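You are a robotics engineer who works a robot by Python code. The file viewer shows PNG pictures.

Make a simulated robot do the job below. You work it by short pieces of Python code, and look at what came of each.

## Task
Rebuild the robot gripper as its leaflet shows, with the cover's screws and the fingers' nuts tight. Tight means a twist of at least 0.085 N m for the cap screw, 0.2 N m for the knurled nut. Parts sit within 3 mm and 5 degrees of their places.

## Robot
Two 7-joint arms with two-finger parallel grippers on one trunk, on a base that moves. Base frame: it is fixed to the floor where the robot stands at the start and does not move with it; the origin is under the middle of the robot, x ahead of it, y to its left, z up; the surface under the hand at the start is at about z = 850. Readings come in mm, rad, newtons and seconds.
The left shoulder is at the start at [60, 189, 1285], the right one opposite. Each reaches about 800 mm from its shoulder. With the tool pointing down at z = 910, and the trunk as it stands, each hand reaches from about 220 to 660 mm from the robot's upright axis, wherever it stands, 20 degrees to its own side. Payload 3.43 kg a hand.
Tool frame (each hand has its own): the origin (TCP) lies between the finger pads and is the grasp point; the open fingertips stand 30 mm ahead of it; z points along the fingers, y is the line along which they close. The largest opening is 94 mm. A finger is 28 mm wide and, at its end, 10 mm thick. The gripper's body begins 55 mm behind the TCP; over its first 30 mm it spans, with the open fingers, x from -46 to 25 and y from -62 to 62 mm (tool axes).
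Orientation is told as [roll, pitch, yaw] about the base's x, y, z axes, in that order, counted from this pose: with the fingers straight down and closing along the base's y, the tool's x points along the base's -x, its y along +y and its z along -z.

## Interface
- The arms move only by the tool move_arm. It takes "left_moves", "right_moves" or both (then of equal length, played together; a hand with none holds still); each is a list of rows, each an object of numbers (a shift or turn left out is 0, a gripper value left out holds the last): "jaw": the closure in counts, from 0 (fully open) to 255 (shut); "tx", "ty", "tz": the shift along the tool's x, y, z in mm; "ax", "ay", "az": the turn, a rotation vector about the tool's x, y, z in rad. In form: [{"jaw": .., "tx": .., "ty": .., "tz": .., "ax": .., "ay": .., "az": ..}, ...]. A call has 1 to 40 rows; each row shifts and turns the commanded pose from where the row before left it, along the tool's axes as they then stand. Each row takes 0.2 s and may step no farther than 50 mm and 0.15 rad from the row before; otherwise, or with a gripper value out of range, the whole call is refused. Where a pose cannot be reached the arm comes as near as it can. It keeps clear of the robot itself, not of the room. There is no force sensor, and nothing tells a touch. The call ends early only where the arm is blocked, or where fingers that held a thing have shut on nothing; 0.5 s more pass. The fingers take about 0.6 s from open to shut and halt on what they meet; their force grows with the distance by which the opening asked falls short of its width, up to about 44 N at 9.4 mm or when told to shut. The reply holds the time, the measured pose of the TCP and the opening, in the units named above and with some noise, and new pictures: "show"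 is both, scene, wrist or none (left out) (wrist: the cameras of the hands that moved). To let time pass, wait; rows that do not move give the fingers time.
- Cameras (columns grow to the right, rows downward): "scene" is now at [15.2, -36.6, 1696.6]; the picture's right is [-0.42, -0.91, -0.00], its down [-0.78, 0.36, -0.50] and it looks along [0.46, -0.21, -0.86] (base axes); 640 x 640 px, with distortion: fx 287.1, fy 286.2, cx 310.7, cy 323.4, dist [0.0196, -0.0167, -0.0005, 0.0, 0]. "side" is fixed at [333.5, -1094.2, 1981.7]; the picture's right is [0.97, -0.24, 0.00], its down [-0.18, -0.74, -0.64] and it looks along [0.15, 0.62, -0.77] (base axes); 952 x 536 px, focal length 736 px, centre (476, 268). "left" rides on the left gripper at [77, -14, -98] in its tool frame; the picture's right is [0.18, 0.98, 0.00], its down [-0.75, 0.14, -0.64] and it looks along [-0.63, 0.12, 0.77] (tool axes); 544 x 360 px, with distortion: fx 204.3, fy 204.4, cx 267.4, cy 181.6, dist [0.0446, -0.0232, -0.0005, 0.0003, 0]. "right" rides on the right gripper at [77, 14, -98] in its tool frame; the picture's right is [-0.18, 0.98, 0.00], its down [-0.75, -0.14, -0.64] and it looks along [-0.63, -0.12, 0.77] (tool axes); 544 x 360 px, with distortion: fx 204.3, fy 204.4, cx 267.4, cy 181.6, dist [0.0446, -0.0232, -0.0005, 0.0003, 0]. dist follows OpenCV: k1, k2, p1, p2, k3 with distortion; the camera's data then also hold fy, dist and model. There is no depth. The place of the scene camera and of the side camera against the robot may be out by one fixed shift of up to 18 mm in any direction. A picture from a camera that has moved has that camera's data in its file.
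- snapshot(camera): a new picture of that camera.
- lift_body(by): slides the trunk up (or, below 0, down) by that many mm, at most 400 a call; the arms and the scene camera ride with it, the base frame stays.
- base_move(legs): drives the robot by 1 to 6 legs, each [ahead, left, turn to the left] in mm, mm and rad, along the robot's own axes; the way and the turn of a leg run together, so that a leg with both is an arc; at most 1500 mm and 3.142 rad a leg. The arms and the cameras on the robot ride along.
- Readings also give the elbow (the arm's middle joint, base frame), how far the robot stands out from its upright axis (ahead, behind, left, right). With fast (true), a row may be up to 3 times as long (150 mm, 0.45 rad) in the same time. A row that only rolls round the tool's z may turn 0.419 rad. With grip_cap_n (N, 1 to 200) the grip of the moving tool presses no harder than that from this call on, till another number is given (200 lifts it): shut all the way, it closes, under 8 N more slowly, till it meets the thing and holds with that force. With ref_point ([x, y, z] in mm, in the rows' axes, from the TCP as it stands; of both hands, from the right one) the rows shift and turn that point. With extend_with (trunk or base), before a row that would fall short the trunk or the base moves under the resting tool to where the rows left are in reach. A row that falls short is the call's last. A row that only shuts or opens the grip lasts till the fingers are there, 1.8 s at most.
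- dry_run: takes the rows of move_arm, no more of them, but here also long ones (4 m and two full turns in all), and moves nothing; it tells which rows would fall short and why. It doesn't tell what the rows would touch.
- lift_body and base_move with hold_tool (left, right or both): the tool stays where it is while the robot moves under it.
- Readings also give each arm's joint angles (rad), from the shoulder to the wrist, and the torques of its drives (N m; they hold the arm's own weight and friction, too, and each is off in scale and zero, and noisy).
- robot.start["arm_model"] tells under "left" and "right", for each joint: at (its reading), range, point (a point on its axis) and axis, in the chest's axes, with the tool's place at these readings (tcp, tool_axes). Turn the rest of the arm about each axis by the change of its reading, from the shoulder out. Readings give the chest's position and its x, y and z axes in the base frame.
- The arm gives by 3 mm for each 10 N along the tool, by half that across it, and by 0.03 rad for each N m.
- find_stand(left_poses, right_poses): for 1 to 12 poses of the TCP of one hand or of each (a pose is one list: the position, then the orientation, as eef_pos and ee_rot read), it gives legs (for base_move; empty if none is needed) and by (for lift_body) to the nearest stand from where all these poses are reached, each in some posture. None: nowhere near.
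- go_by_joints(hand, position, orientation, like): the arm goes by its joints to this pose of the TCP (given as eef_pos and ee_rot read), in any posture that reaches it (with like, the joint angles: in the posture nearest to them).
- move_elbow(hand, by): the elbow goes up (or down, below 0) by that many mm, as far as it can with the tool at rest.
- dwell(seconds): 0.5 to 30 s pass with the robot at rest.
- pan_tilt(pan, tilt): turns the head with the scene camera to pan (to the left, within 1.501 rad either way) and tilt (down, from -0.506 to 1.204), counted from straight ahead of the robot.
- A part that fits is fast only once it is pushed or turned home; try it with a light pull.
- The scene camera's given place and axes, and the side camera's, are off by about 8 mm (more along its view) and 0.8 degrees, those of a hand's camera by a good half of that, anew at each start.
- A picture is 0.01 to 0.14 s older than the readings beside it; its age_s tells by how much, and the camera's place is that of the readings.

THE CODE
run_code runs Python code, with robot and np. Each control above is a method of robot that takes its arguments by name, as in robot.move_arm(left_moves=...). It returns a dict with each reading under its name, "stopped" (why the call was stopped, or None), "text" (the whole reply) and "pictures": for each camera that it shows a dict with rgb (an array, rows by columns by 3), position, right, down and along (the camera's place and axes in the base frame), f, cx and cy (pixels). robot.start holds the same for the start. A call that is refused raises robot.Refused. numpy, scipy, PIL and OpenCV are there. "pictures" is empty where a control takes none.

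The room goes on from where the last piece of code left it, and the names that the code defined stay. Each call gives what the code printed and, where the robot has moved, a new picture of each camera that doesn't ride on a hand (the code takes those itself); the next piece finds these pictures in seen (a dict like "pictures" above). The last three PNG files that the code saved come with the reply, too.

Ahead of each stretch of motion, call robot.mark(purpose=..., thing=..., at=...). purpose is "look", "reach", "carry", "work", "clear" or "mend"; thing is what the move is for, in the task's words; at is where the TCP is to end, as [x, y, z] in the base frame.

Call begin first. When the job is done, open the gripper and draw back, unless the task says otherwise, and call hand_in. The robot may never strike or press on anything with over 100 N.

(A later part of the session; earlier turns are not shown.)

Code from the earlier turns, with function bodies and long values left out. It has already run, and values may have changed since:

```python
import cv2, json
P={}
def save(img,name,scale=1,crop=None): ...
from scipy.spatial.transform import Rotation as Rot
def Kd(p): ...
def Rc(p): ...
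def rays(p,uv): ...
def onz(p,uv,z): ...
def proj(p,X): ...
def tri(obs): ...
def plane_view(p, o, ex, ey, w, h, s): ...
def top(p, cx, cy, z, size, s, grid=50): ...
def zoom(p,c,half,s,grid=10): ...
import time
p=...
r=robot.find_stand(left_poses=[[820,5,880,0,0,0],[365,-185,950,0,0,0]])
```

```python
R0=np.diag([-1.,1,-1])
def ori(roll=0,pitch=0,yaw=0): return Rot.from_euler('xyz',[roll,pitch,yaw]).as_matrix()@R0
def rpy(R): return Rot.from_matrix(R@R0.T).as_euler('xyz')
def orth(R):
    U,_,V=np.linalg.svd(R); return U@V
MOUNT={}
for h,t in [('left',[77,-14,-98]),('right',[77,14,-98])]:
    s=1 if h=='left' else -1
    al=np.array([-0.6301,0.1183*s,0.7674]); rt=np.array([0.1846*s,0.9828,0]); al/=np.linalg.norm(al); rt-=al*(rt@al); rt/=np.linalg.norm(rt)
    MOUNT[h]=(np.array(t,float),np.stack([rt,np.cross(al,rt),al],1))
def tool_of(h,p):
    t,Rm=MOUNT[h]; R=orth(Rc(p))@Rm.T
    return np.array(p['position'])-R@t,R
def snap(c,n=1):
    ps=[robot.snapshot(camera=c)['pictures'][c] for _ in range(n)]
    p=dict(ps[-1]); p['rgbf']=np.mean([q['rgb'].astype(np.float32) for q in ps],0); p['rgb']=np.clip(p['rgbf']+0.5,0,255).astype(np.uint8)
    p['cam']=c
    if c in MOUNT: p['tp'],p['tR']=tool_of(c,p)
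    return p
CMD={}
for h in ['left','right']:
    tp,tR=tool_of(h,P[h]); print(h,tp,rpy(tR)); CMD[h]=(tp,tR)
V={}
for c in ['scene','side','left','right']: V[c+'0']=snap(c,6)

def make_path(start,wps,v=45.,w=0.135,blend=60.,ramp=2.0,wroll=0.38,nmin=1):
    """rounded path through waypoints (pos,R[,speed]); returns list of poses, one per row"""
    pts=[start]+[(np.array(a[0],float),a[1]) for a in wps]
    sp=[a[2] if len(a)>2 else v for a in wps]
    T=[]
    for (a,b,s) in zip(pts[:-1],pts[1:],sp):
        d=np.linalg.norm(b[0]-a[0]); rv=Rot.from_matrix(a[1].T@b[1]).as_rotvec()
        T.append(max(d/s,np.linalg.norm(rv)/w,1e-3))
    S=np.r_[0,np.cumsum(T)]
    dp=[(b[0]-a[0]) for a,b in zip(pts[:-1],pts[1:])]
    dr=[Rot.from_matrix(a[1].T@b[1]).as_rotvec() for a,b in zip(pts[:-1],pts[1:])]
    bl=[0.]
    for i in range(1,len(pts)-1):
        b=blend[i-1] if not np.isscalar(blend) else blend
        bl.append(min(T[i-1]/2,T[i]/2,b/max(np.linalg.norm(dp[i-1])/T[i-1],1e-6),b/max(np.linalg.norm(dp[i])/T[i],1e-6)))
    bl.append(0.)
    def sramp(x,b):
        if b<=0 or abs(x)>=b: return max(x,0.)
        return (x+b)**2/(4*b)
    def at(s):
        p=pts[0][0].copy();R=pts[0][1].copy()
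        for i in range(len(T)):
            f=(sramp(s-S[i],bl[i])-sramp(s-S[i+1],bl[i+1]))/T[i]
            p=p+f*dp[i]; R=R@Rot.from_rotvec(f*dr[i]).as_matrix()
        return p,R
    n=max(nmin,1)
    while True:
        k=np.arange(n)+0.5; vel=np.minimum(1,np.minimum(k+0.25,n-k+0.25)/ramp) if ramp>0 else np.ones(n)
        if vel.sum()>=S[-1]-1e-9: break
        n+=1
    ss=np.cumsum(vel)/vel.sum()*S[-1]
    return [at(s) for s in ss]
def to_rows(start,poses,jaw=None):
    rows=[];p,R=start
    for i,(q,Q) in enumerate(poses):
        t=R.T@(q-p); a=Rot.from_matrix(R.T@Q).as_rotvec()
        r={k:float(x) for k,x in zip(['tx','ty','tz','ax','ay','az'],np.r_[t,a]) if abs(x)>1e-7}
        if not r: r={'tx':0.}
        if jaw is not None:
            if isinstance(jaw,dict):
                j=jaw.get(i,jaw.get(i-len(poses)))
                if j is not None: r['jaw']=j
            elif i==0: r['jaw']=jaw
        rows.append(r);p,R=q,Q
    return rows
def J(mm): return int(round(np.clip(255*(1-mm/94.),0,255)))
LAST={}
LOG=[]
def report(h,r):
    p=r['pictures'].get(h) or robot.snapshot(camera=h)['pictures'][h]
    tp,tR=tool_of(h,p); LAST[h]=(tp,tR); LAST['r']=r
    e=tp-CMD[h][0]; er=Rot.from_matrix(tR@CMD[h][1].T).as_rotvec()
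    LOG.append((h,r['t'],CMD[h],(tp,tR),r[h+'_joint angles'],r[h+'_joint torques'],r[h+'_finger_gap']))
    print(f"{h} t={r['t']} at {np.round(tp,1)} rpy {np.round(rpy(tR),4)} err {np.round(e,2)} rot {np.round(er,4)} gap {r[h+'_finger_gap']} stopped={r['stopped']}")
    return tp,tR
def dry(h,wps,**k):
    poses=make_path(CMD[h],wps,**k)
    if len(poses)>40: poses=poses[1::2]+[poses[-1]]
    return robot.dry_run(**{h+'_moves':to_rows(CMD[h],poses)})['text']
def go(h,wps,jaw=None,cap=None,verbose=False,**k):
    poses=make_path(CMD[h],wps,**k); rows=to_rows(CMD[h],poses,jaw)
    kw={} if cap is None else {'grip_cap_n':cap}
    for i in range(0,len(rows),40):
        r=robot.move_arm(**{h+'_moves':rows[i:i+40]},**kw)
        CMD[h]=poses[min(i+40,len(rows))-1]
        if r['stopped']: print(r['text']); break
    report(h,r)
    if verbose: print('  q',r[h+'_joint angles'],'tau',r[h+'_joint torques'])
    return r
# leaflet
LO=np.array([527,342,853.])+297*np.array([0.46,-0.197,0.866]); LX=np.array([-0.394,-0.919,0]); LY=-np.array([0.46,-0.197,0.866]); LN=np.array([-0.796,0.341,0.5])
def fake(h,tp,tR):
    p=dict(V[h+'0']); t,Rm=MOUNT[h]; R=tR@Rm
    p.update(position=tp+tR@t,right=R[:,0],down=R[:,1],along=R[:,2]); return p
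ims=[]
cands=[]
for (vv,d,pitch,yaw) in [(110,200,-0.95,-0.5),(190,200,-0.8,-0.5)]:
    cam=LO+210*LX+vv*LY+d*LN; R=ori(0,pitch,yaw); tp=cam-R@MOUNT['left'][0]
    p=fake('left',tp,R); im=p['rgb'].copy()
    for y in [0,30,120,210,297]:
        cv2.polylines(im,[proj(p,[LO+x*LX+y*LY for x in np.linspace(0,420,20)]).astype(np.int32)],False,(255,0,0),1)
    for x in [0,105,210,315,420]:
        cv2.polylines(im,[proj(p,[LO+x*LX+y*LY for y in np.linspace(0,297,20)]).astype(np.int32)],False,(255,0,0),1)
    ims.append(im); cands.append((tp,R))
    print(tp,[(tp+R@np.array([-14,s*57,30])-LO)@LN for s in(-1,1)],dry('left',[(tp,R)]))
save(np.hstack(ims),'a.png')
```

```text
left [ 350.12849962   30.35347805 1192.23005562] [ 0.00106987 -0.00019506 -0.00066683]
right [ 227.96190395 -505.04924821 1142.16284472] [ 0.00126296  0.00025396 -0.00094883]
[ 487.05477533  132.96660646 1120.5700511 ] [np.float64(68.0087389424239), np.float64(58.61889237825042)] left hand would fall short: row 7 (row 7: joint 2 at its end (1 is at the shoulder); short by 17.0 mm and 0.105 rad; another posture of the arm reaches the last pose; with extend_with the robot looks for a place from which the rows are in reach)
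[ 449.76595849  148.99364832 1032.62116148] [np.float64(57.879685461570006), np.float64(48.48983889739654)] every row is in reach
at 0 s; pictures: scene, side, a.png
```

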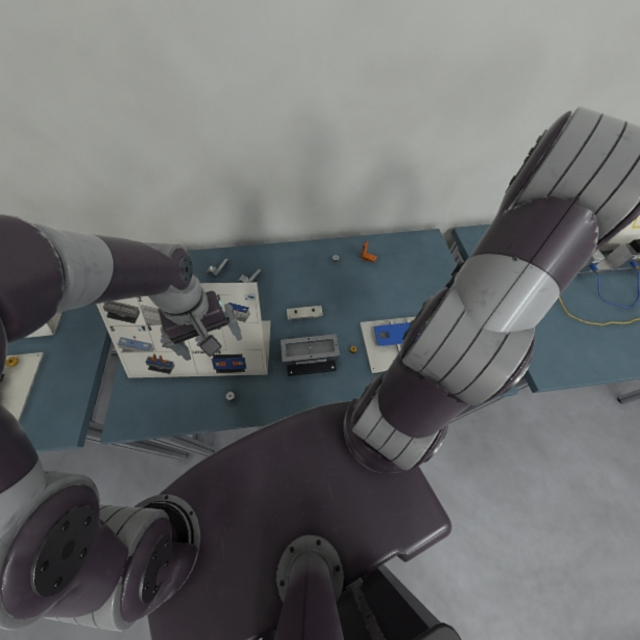

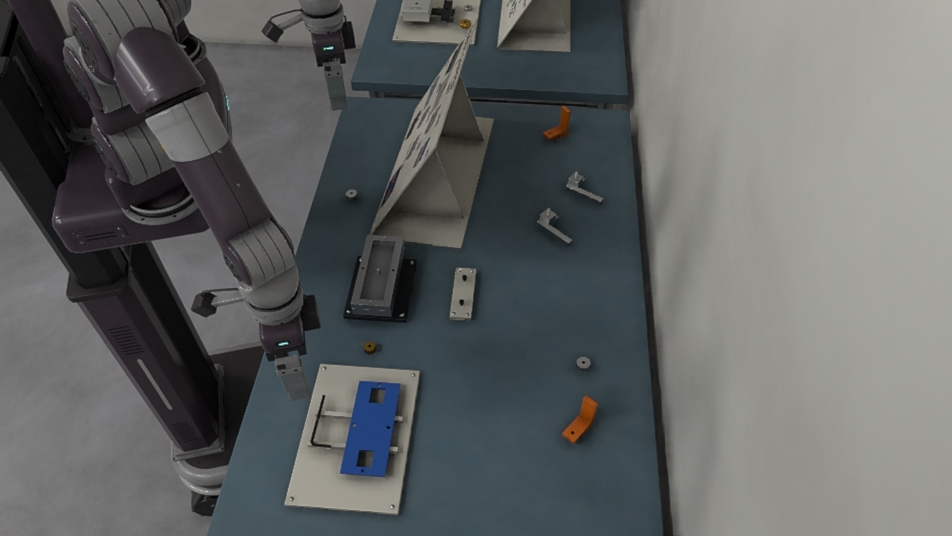

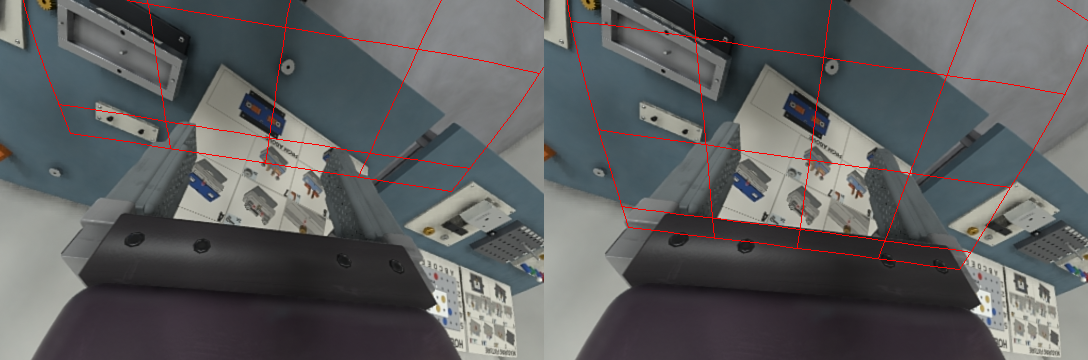

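```python
vv,d,pitch,yaw=135,200,-0.90,-0.5
cam=LO+215*LX+vv*LY+d*LN; R=ori(0,pitch,yaw); tp=cam-R@MOUNT['left'][0]
txt=dry('left',[(tp,R)]); print(tp,txt)
if 'every row' in txt:
    robot.mark(purpose='look',thing='leaflet',at=tp.tolist())
    go('left',[(tp,R)],verbose=True)
    V['lf1']=p=snap('left',8)
    save(p['rgb'][::-1,::-1],'a.png',2.5)
    save(plane_view(p,LO-20*LX-20*LY,LX,LY,460,300,3.2),'b.png')
```

```text
[ 473.69507635  133.23634874 1092.69039515] left hand would fall short: row 6 (row 6: joint 2 at its end (1 is at the shoulder); short by 5.0 mm and 0.035 rad; another posture of the arm reaches the last pose; with extend_with the robot looks for a place from which the rows are in reach)
at 0 s; pictures: scene, side
```

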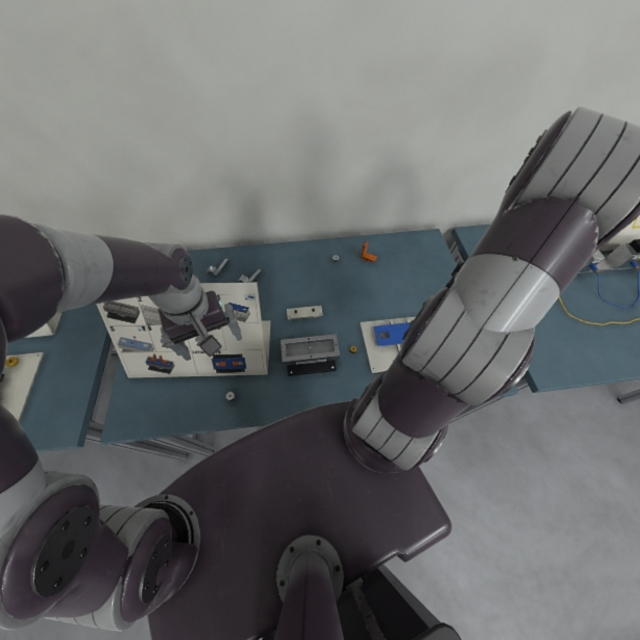

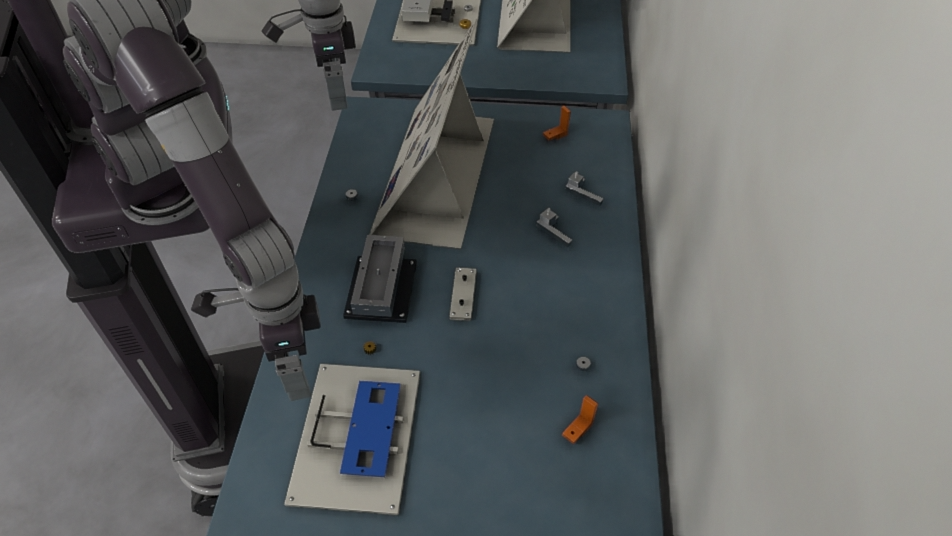

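```python
AM=robot.start['arm_model']
def fk(h,q):
    m=AM[h]; R=np.eye(3); t=np.zeros(3); pts=[];axs=[]
    for i in range(7):
        a=np.array(m['axis'][i]);a=a/np.linalg.norm(a); c=np.array(m['point'][i])
        pts.append(R@c+t);axs.append(R@a)
        Ri=Rot.from_rotvec(a*(q[i]-m['at'][i])).as_matrix()
        t=R@(c-Ri@c)+t; R=R@Ri
    return R@np.array(m['tcp'])+t,R@orth(np.array(m['tool_axes']).T),np.array(pts),np.array(axs)
for (vv,d,pitch,yaw,xx) in [(140,190,-0.86,-0.5,215),(150,195,-0.9,-0.5,215),(135,190,-0.82,-0.5,215),(160,195,-0.95,-0.5,215),(140,190,-0.9,-0.4,250)]:
    cam=LO+xx*LX+vv*LY+d*LN; R=ori(0,pitch,yaw); tp=cam-R@MOUNT['left'][0]
    print(vv,d,pitch,yaw,tp.round(),dry('left',[(tp,R)]),[(tp+R@np.array([-14,s*57,30])-LO)@LN for s in(-1,1)])
```

```text
140 190 -0.86 -0.5 [ 479.  131. 1078.] every row is in reach [np.float64(51.54586286368976), np.float64(42.15601629951632)]
150 195 -0.9 -0.5 [ 471.  134. 1077.] every row is in reach [np.float64(59.28752730960272), np.float64(49.897680745429284)]
135 190 -0.82 -0.5 [ 481.  130. 1078.] every row is in reach [np.float64(49.03266003998931), np.float64(39.64281347581586)]
160 195 -0.95 -0.5 [ 466.  137. 1075.] every row is in reach [np.float64(63.02732894242391), np.float64(53.63748237825047)]
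140 190 -0.9 -0.4 [ 470.  110. 1083.] every row is in reach [np.float64(49.96074196956799), np.float64(50.428688995979954)]
at 0 s; pictures: scene, side
```

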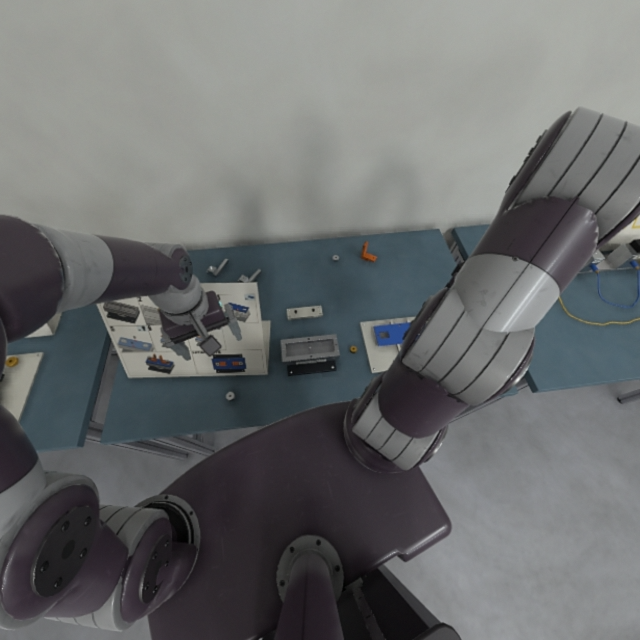

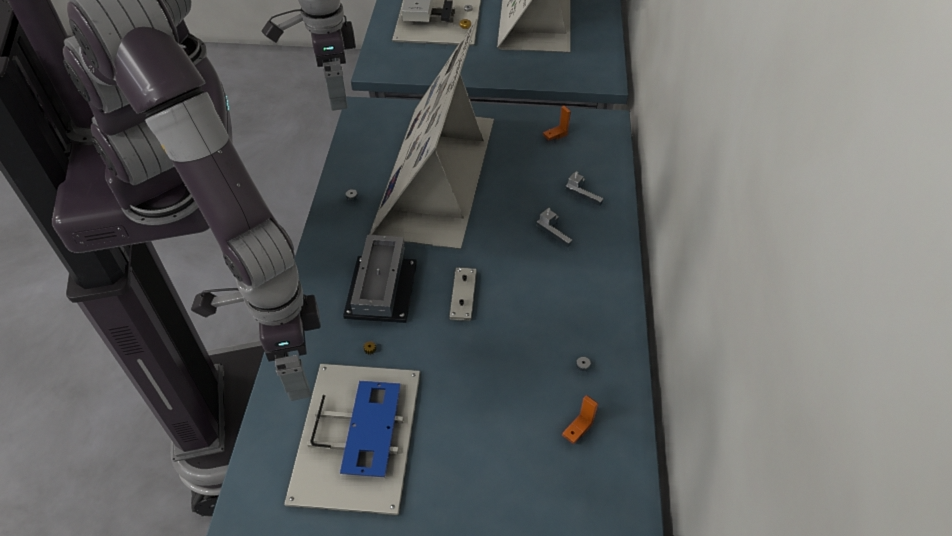

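```python
vv,d,pitch,yaw,xx=145,190,-0.88,-0.5,240
cam=LO+xx*LX+vv*LY+d*LN; R=ori(0,pitch,yaw); tp=cam-R@MOUNT['left'][0]
txt=dry('left',[(tp,R)]); print(tp,txt)
if 'every row' in txt:
    robot.mark(purpose='look',thing='leaflet',at=tp.tolist())
    r=go('left',[(tp,R)],verbose=True); print(r['text'])
    V['lf1']=p=snap('left',8)
    save(p['rgb'][::-1,::-1],'a.png',2.5)
    save(plane_view(p,LO-20*LX-20*LY,LX,LY,460,300,3.2),'b.png')
```

```text
[ 467.172644    108.83906661 1076.53808154] every row is in reach
left t=3.0 at [ 465.7  109.9 1075.4] rpy [ 0.0058 -0.8805 -0.5041] err [-1.49  1.07 -1.12] rot [ 0.003  -0.0022  0.0004] gap 93.8 stopped=None
  q [-0.012, 0.454, 0.585, 2.084, -0.494, -0.864, 0.01] tau [0.39, -11.26, -7.04, -1.35, 0.05, -0.94, -0.04]
t: 3.0
left_eef_pos: [464.4, 107.9, 1075.6]
left_ee_rot: [0.003, -0.879, -0.503]
left_finger_gap: 93.8
left_joint angles: [-0.012, 0.454, 0.585, 2.084, -0.494, -0.864, 0.01]
left_joint torques: [0.39, -11.26, -7.04, -1.35, 0.05, -0.94, -0.04]
left_elbow: [284.1, 182.9, 1476.9]
right_eef_pos: [229.3, -506.0, 1140.1]
right_ee_rot: [0.0, 0.001, -0.001]
right_finger_gap: 94.1
right_joint angles: [1.082, 0.339, 0.257, 1.918, 0.0, 0.63, -1.082]
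right_joint torques: [-1.55, -8.22, -5.99, -1.84, 0.24, -0.01, 0.07]
right_elbow: [139.1, -338.8, 1546.3]
left joints allow a turn about the tool's z of: [3.142, -2.967]
trunk travel left (down, up): [-857.0, 133.0]
robot x, y, heading: [-1.1, -1.7, 0.004]
stands out: [519.0, 230.0, 254.0, 568.0]
chest position: [1.3, -0.9, 1283.4]
chest axes: [[1.0, 0.0, -0.001], [0.0, 1.0, 0.001], [0.001, -0.001, 1.0]]
head pan, tilt: [-0.436, 1.04]
at 3 s; pictures: scene, side, a.png, b.png
```

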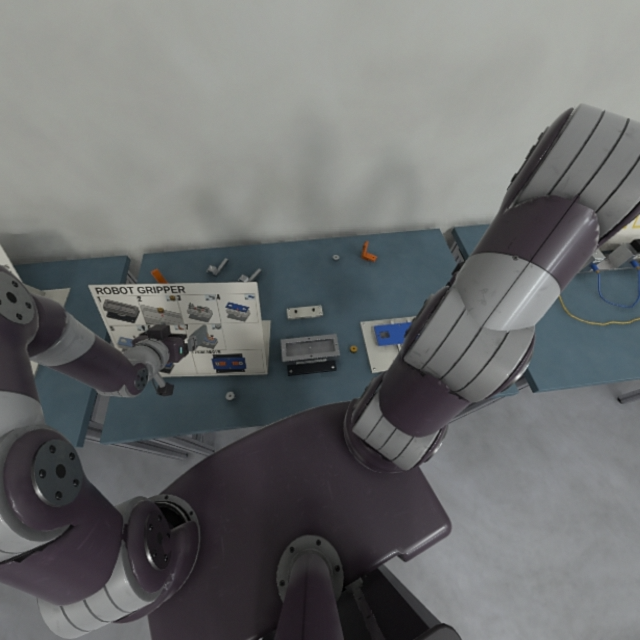

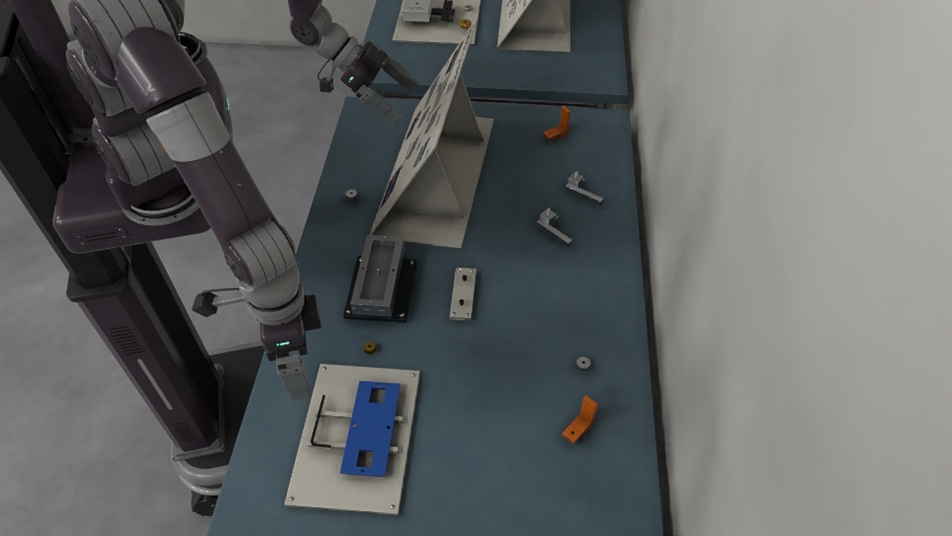

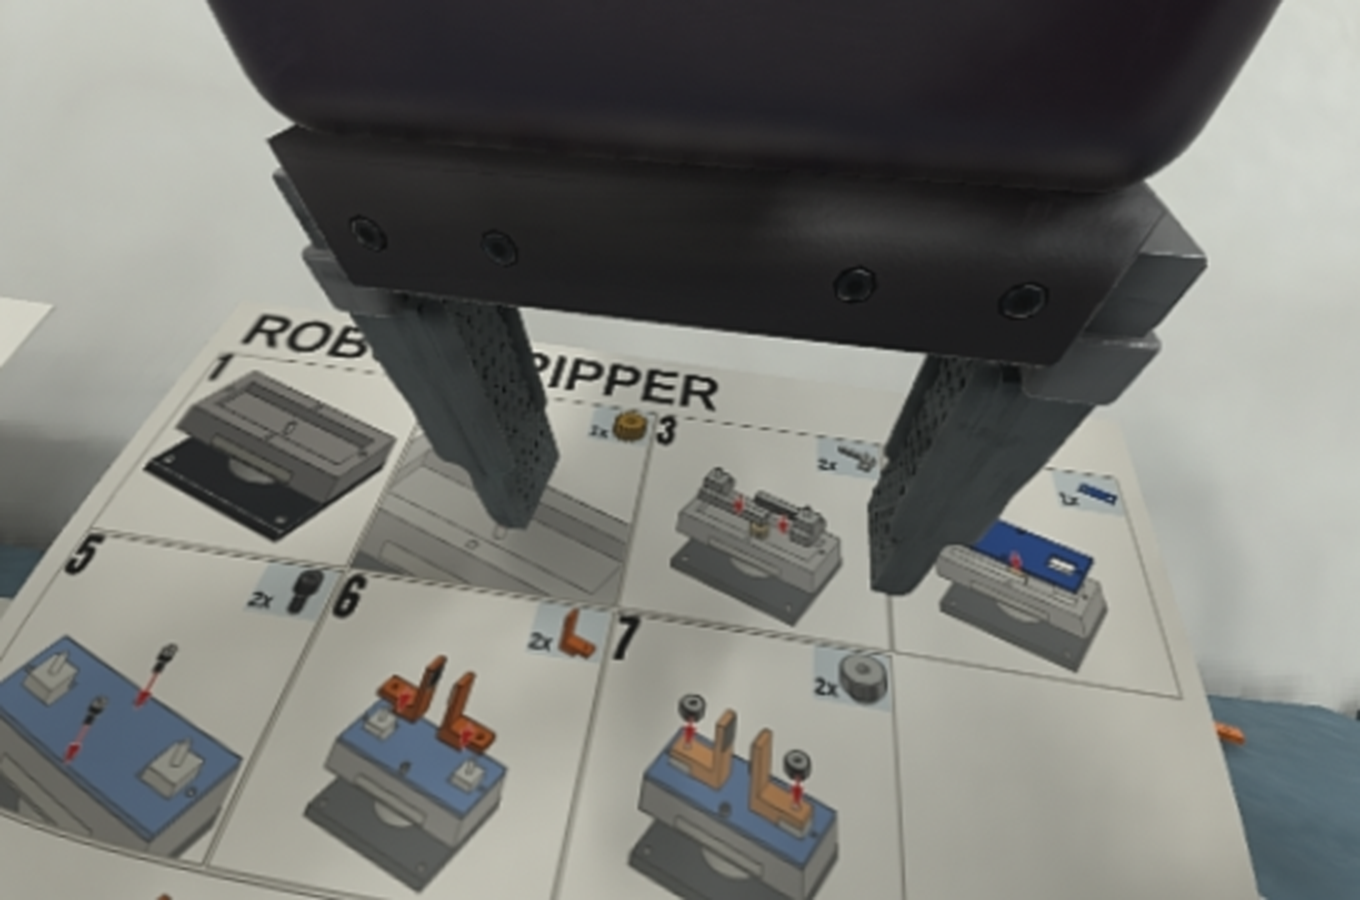

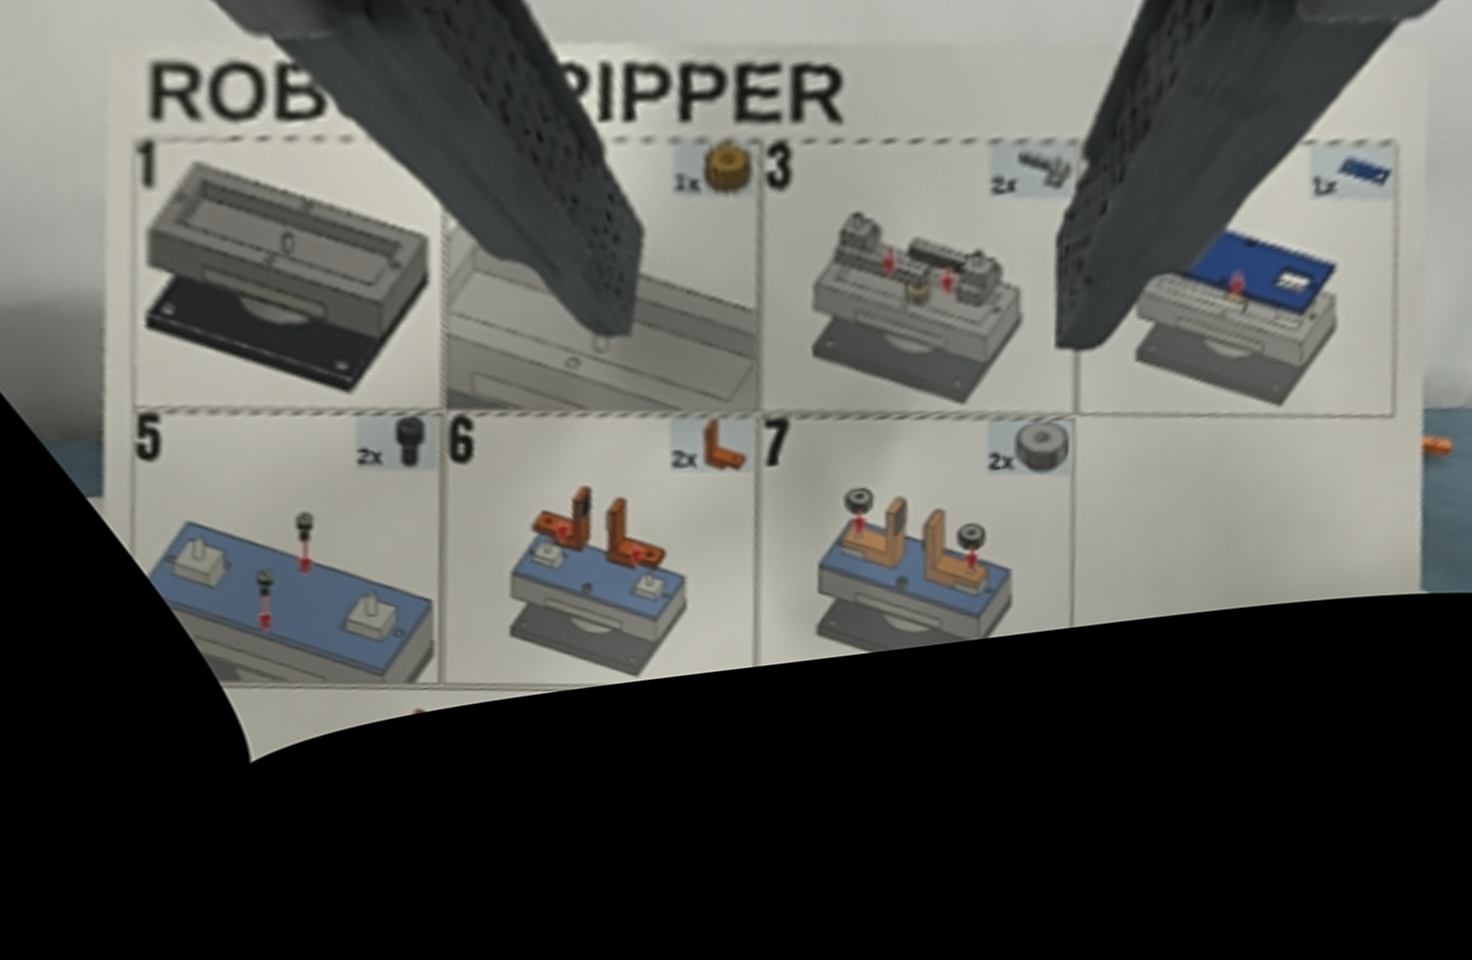

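```python
V['lf1']=p=snap('left',16)
def sharp(im,s=4,a=1.0):
    f=im.astype(np.float32); return np.clip(f+a*(f-cv2.GaussianBlur(f,(0,0),s)),0,255).astype(np.uint8)
def stretch(im,lo=0.5,hi=99.5):
    a,b=np.percentile(im,[lo,hi]); return np.clip((im.astype(np.float32)-a)/(b-a)*255,0,255).astype(np.uint8)
save(stretch(sharp(plane_view(p,LO+215*LX+20*LY,LX,LY,105,92,11),12)),'a.png')
save(stretch(sharp(plane_view(p,LO+20*LX+108*LY,LX,LY,300,90,6),5)),'b.png')
save(stretch(sharp(plane_view(V['left0'],LO+180*LX+170*LY,LX,LY,220,130,5),7)),'c.png')
```

```text
at 3 s; pictures: a.png, b.png, c.png
```

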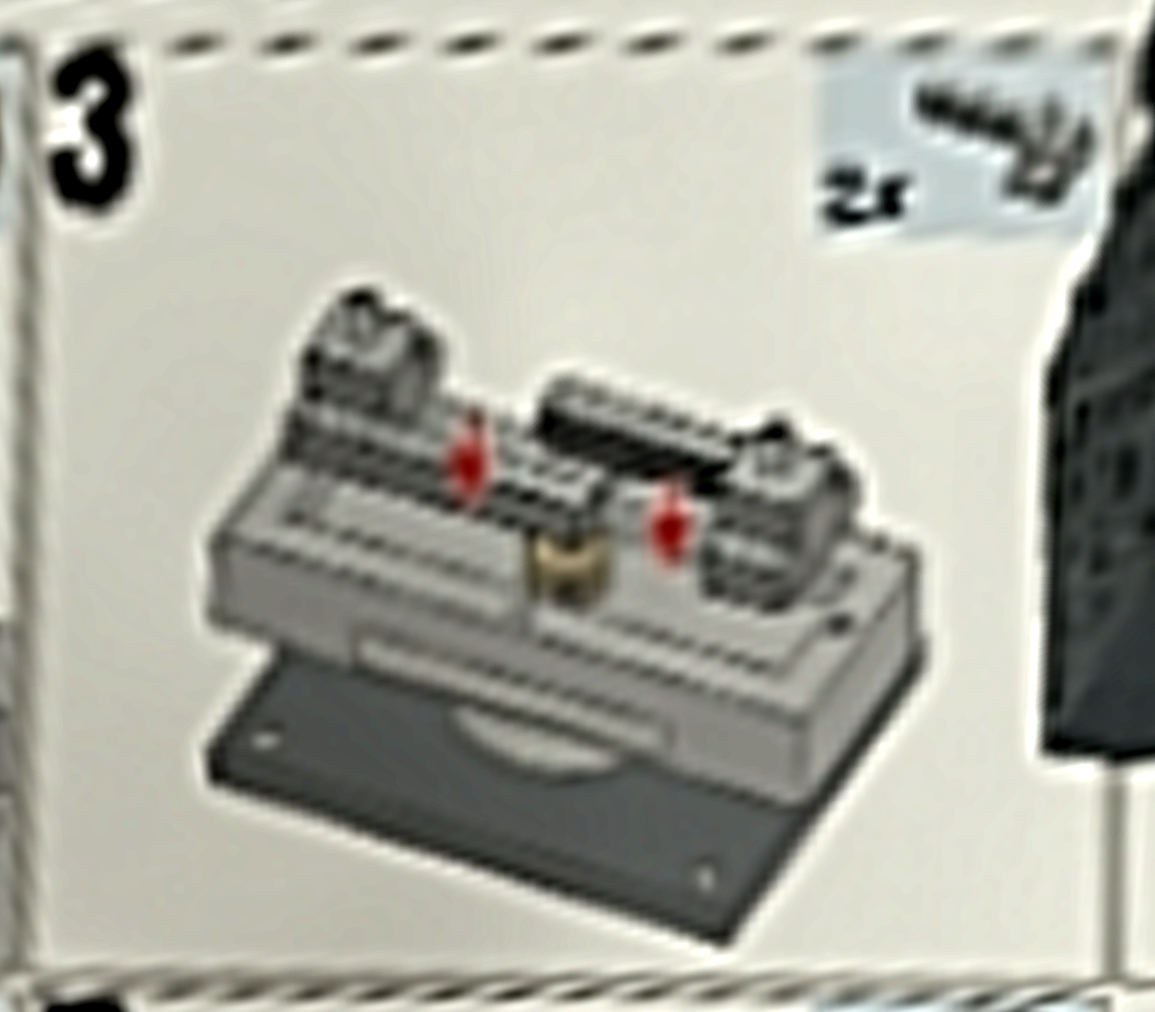

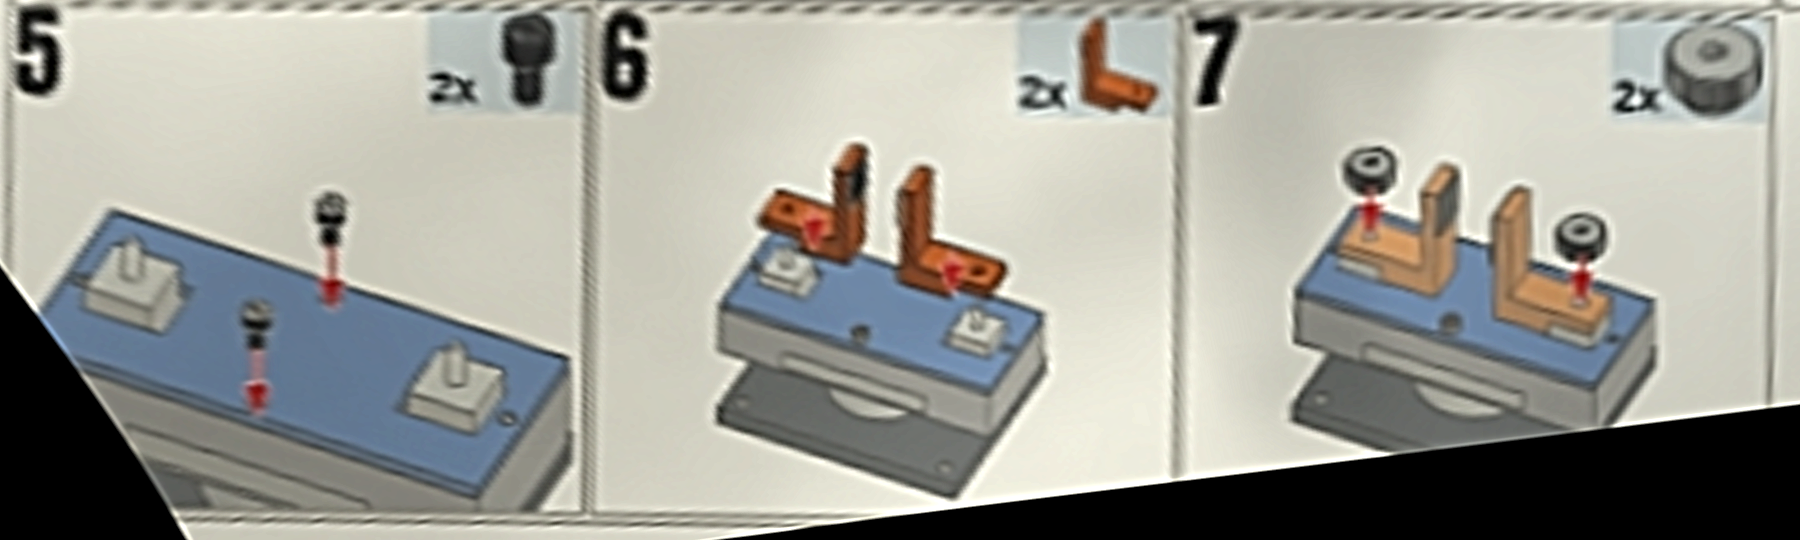

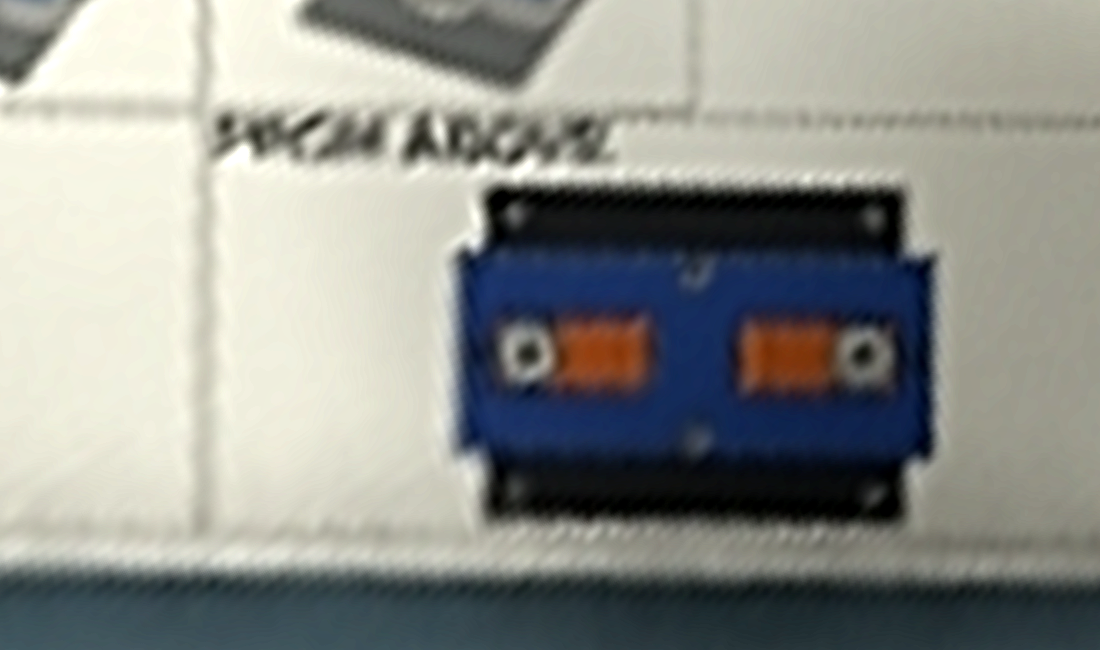

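```python
V['right1']=snap('right',8); V['scene1']=snap('scene',8); V['side1']=snap('side',8)
def gam(im,g=0.7): return (255*(im/255.)**g).astype(np.uint8)
save(gam(np.hstack([zoom(V['right1'],(170,200),(55,65),7),zoom(V['right1'],(380,175),(55,65),7)])),'a.png')
save(gam(np.hstack([zoom(V['lf1'],(155,175),(55,65),7),zoom(V['lf1'],(365,200),(55,65),7)])),'b.png')
save(gam(np.hstack([zoom(V['side1'],(265,345),(80,65),5),zoom(V['side1'],(365,70),(70,65),5)])),'c.png')
```

```text
at 3 s; pictures: a.png, b.png, c.png
```

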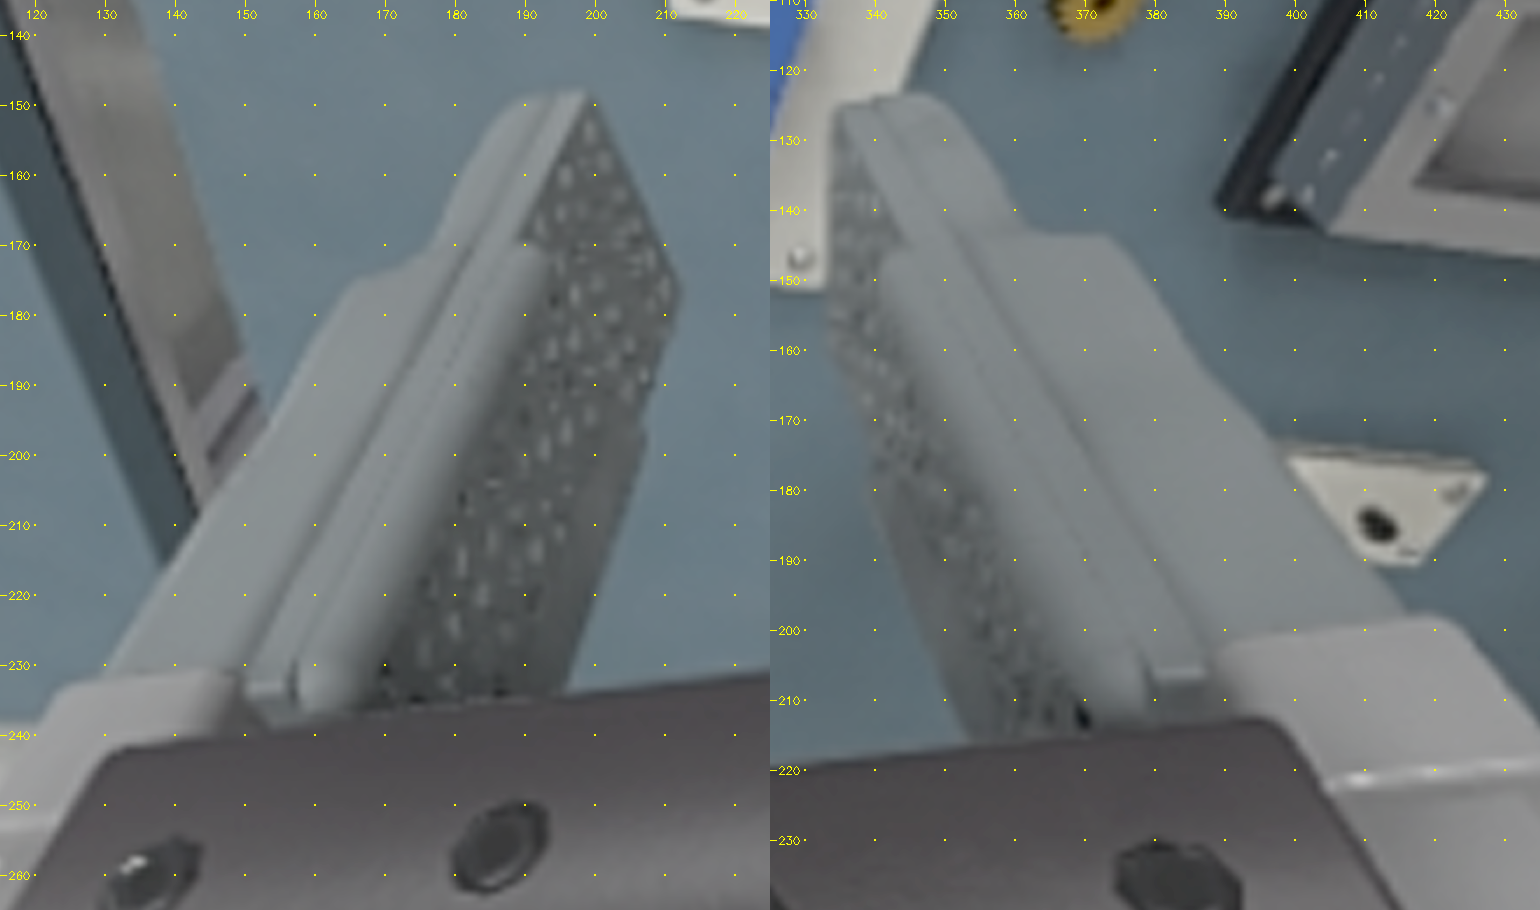

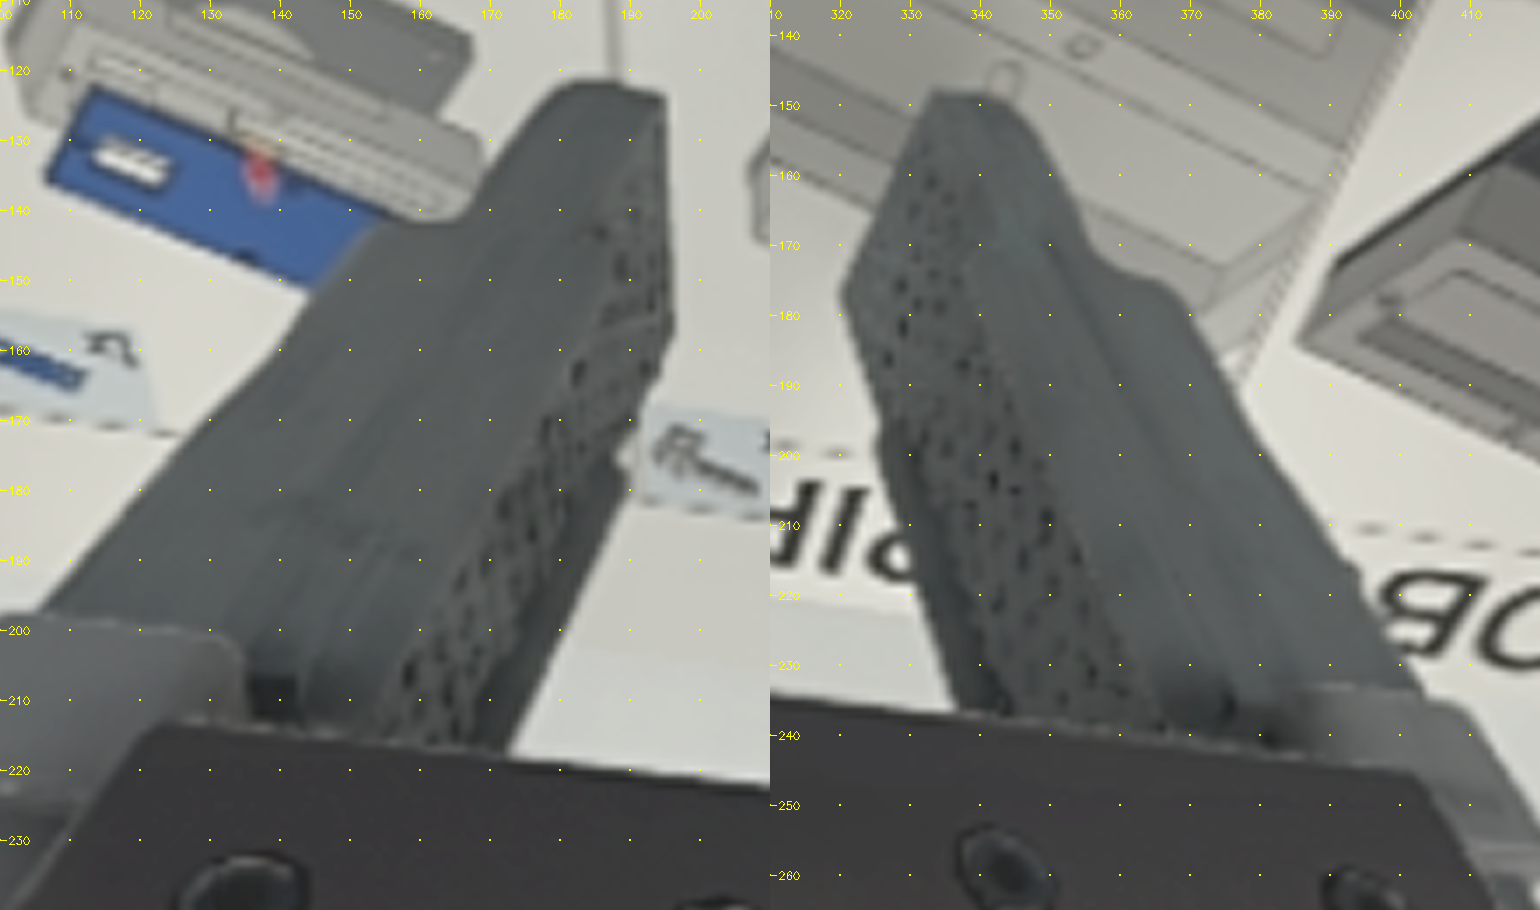

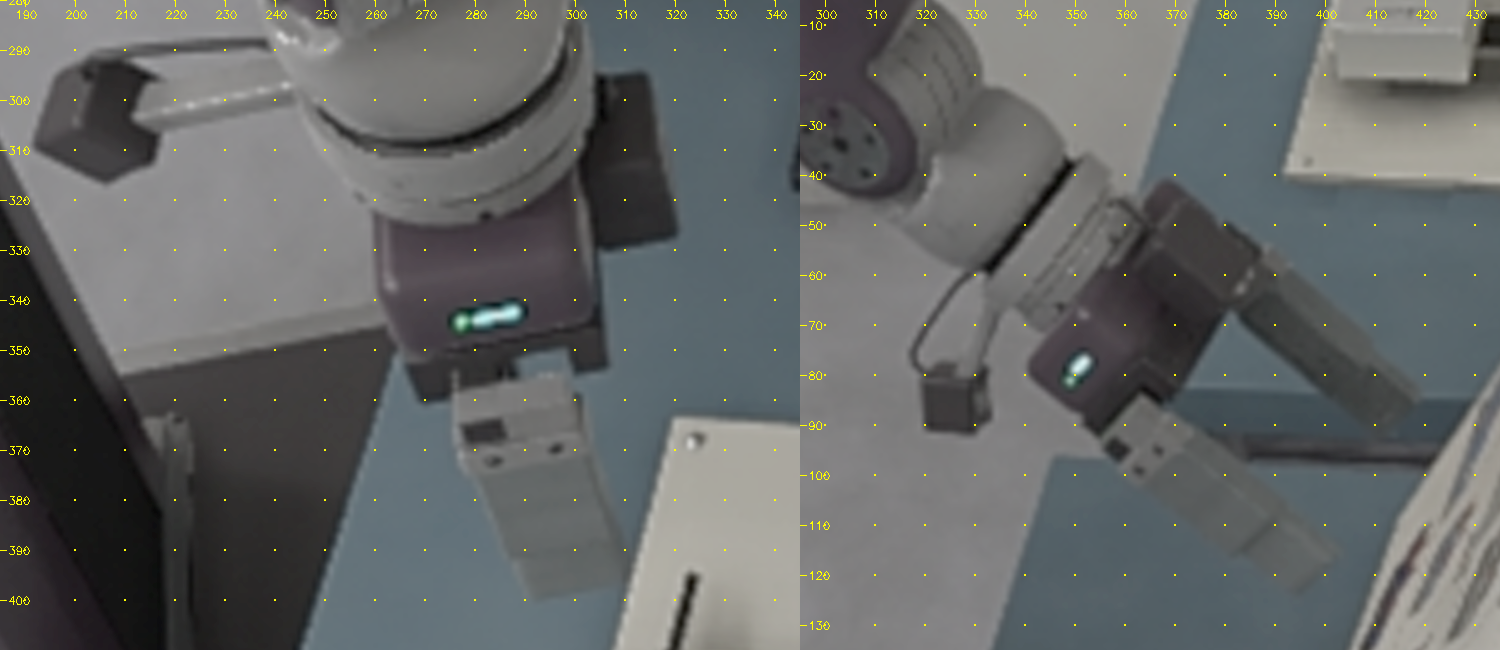

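```python
def toolcam(h,cal=None):
    p=dict(V[h+'0']); t,Rm=MOUNT[h]
    if cal is not None: t=t+cal[:3]; Rm=Rot.from_rotvec(cal[3:6]).as_matrix()@Rm
    p.update(position=t,right=Rm[:,0],down=Rm[:,1],along=Rm[:,2]); return p
def onplane(p,uv,n,d):
    v=rays(p,uv); o=np.array(p['position'],float); n=np.array(n,float)
    return (o+v*((d-o@n)/(v@n))[:,None]).squeeze()
np.set_printoptions(precision=3,suppress=True,linewidth=170)
for h in ['right','left']:
    print(h,proj(toolcam(h),[[14,-47,30],[-14,-47,30],[14,47,30],[-14,47,30],[0,0,30],[0,0,0]]))
pc=toolcam('right')
print(onplane(pc,[(198.5,148),(212,177),(189,170),(207,196),(196,233),(170,228)],[0,1,0],-47))
print(onplane(pc,[(334.5,125),(333,158),(341,147),(339,181),(353,216),(370,207)],[0,1,0],47))
print('profile',onplane(pc,[(198.5,148),(189,149),(183,156),(176,171),(166,175),(153,197),(130,231),(334.5,125),(348,123.5),(355,131),(361,143),(374,144),(387,163),(415,198),(422,198)],[1,0,0],14))
pc=toolcam('left')
print(onplane(pc,[(195,123),(196,157)],[0,1,0],-47))
print(onplane(pc,[(333.3,148),(320,177)],[0,1,0],47))
```

```text
right [[198.983 144.889]
 [213.079 175.564]
 [335.123 121.267]
 [334.065 157.059]
 [268.018 151.256]
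 [268.131 177.082]]
left [[199.727 121.291]
 [200.775 157.069]
 [335.861 144.874]
 [321.747 175.562]
 [266.785 151.256]
 [266.669 177.082]]
[[ 13.095 -47.     27.253]
 [-13.224 -47.     27.216]
 [ 11.988 -47.      3.006]
 [-14.798 -47.      7.476]
 [-16.001 -47.    -23.145]
 [  6.224 -47.    -36.099]]
[[ 10.809  47.     31.275]
 [-16.83   47.     32.98 ]
 [  3.925  47.     14.315]
 [-24.675  47.     14.976]
 [-26.142  47.    -16.222]
 [  0.777  47.    -33.59 ]]
profile [[ 14.    -46.136  25.48 ]
 [ 14.    -53.315  26.317]
 [ 14.    -54.899  17.839]
 [ 14.    -53.694   0.979]
 [ 14.    -59.015  -1.674]
 [ 14.    -58.594 -20.402]
 [ 14.    -59.573 -41.669]
 [ 14.     45.409  25.043]
 [ 14.     53.287  23.873]
 [ 14.     54.137  13.22 ]
 [ 14.     52.927  -0.433]
 [ 14.     58.359  -3.342]
 [ 14.     57.524 -20.336]
 [ 14.     57.628 -42.999]
 [ 14.     59.778 -43.399]]
[[ 17.704 -47.     19.164]
 [ -5.961 -47.     17.93 ]]
[[ 10.444  47.     31.66 ]
 [-16.953  47.     31.809]]
at 3 s; pictures: none, as the robot has not moved
```

```python
a=V['right0'];b=V['left0'];s=V['side0'];sc=V['scene1']
print('hole near',tri([(a,(478,113.5)),(b,(122.3,32)),(s,(362.7,268))]))
print('hole far',tri([(a,(452.7,145.3)),(b,(118.8,70.5)),(s,(393,270))]))
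print('corner RN',tri([(a,(431,102.5)),(s,(351.5,303.5))]))
print('corner RF',tri([(a,(404.5,143.3)),(b,(58,45.5)),(s,(390.5,305.7))]))
print('corner LF',tri([(a,(493,153.5)),(b,(172,100.5)),(s,(403.5,237))]))
print('corner LN',tri([(a,(526.5,117)),(b,(181.5,60.5)),(s,(367,235))]))
print('leg',onz(sc,[(188,455),(213,452)],0))
print('edge',onz(sc,[(102,441),(260,425),(143,254),(438,230)],850))
print('base',onz(s,[(172,458),(185,472),(215,475),(210,352),(260,341)],200),onz(s,[(205,512)],0))
print('chest',onz(sc,[(160,492),(220,448),(300,412),(350,400),(450,530)],1185))
save(gam(zoom(sc,(150,430),(80,60),7)),'a.png')
save(gam(zoom(V['side1'],(565,170),(60,85),7)),'b.png')
```

```text
hole near (array([ 339.355, -183.984,  920.808]), [array([3.7, 0.1]), array([0.1, 0.5]), array([0.4, 2.3])])
hole far (array([ 393.681, -202.401,  921.039]), [array([3.1, 0.2]), array([0. , 0.5]), array([0.4, 2.2])])
corner RN (array([ 307.289, -263.114,  921.94 ]), [array([3.4, 0.6]), array([0.1, 2.4])])
corner RF (array([ 374.34 , -284.425,  920.657]), [array([3.2, 0.4]), array([-0.1,  0.7]), array([-0. ,  2.7])])
corner LF (array([ 426.662, -124.363,  920.679]), [array([2.7, 0.6]), array([0.4, 0.8]), array([-0.1,  2.3])])
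corner LN (array([ 359.617, -102.665,  921.468]), [array([3.2, 0.4]), array([0.3, 0.2]), array([0.4, 2.1])])
leg [[447.296 490.626   0.   ]
 [404.959 365.302   0.   ]]
edge [[ 365.181  431.784  850.   ]
 [ 222.027   25.852  850.   ]
 [1030.993  221.751  850.   ]
 [ 649.763 -918.582  850.   ]]
base [[-229.55   -78.448  200.   ]
 [-196.47  -126.256  200.   ]
 [-121.941 -152.967  200.   ]
 [-129.305  234.716  200.   ]
 [  12.829  239.109  200.   ]] [-201.666 -150.945    0.   ]
chest [[ 111.937  172.77  1185.   ]
 [ 133.758   72.778 1185.   ]
 [ 131.249  -69.074 1185.   ]
 [ 112.926 -158.08  1185.   ]
 [-112.865 -197.442 1185.   ]]
at 3 s; pictures: a.png, b.png
```

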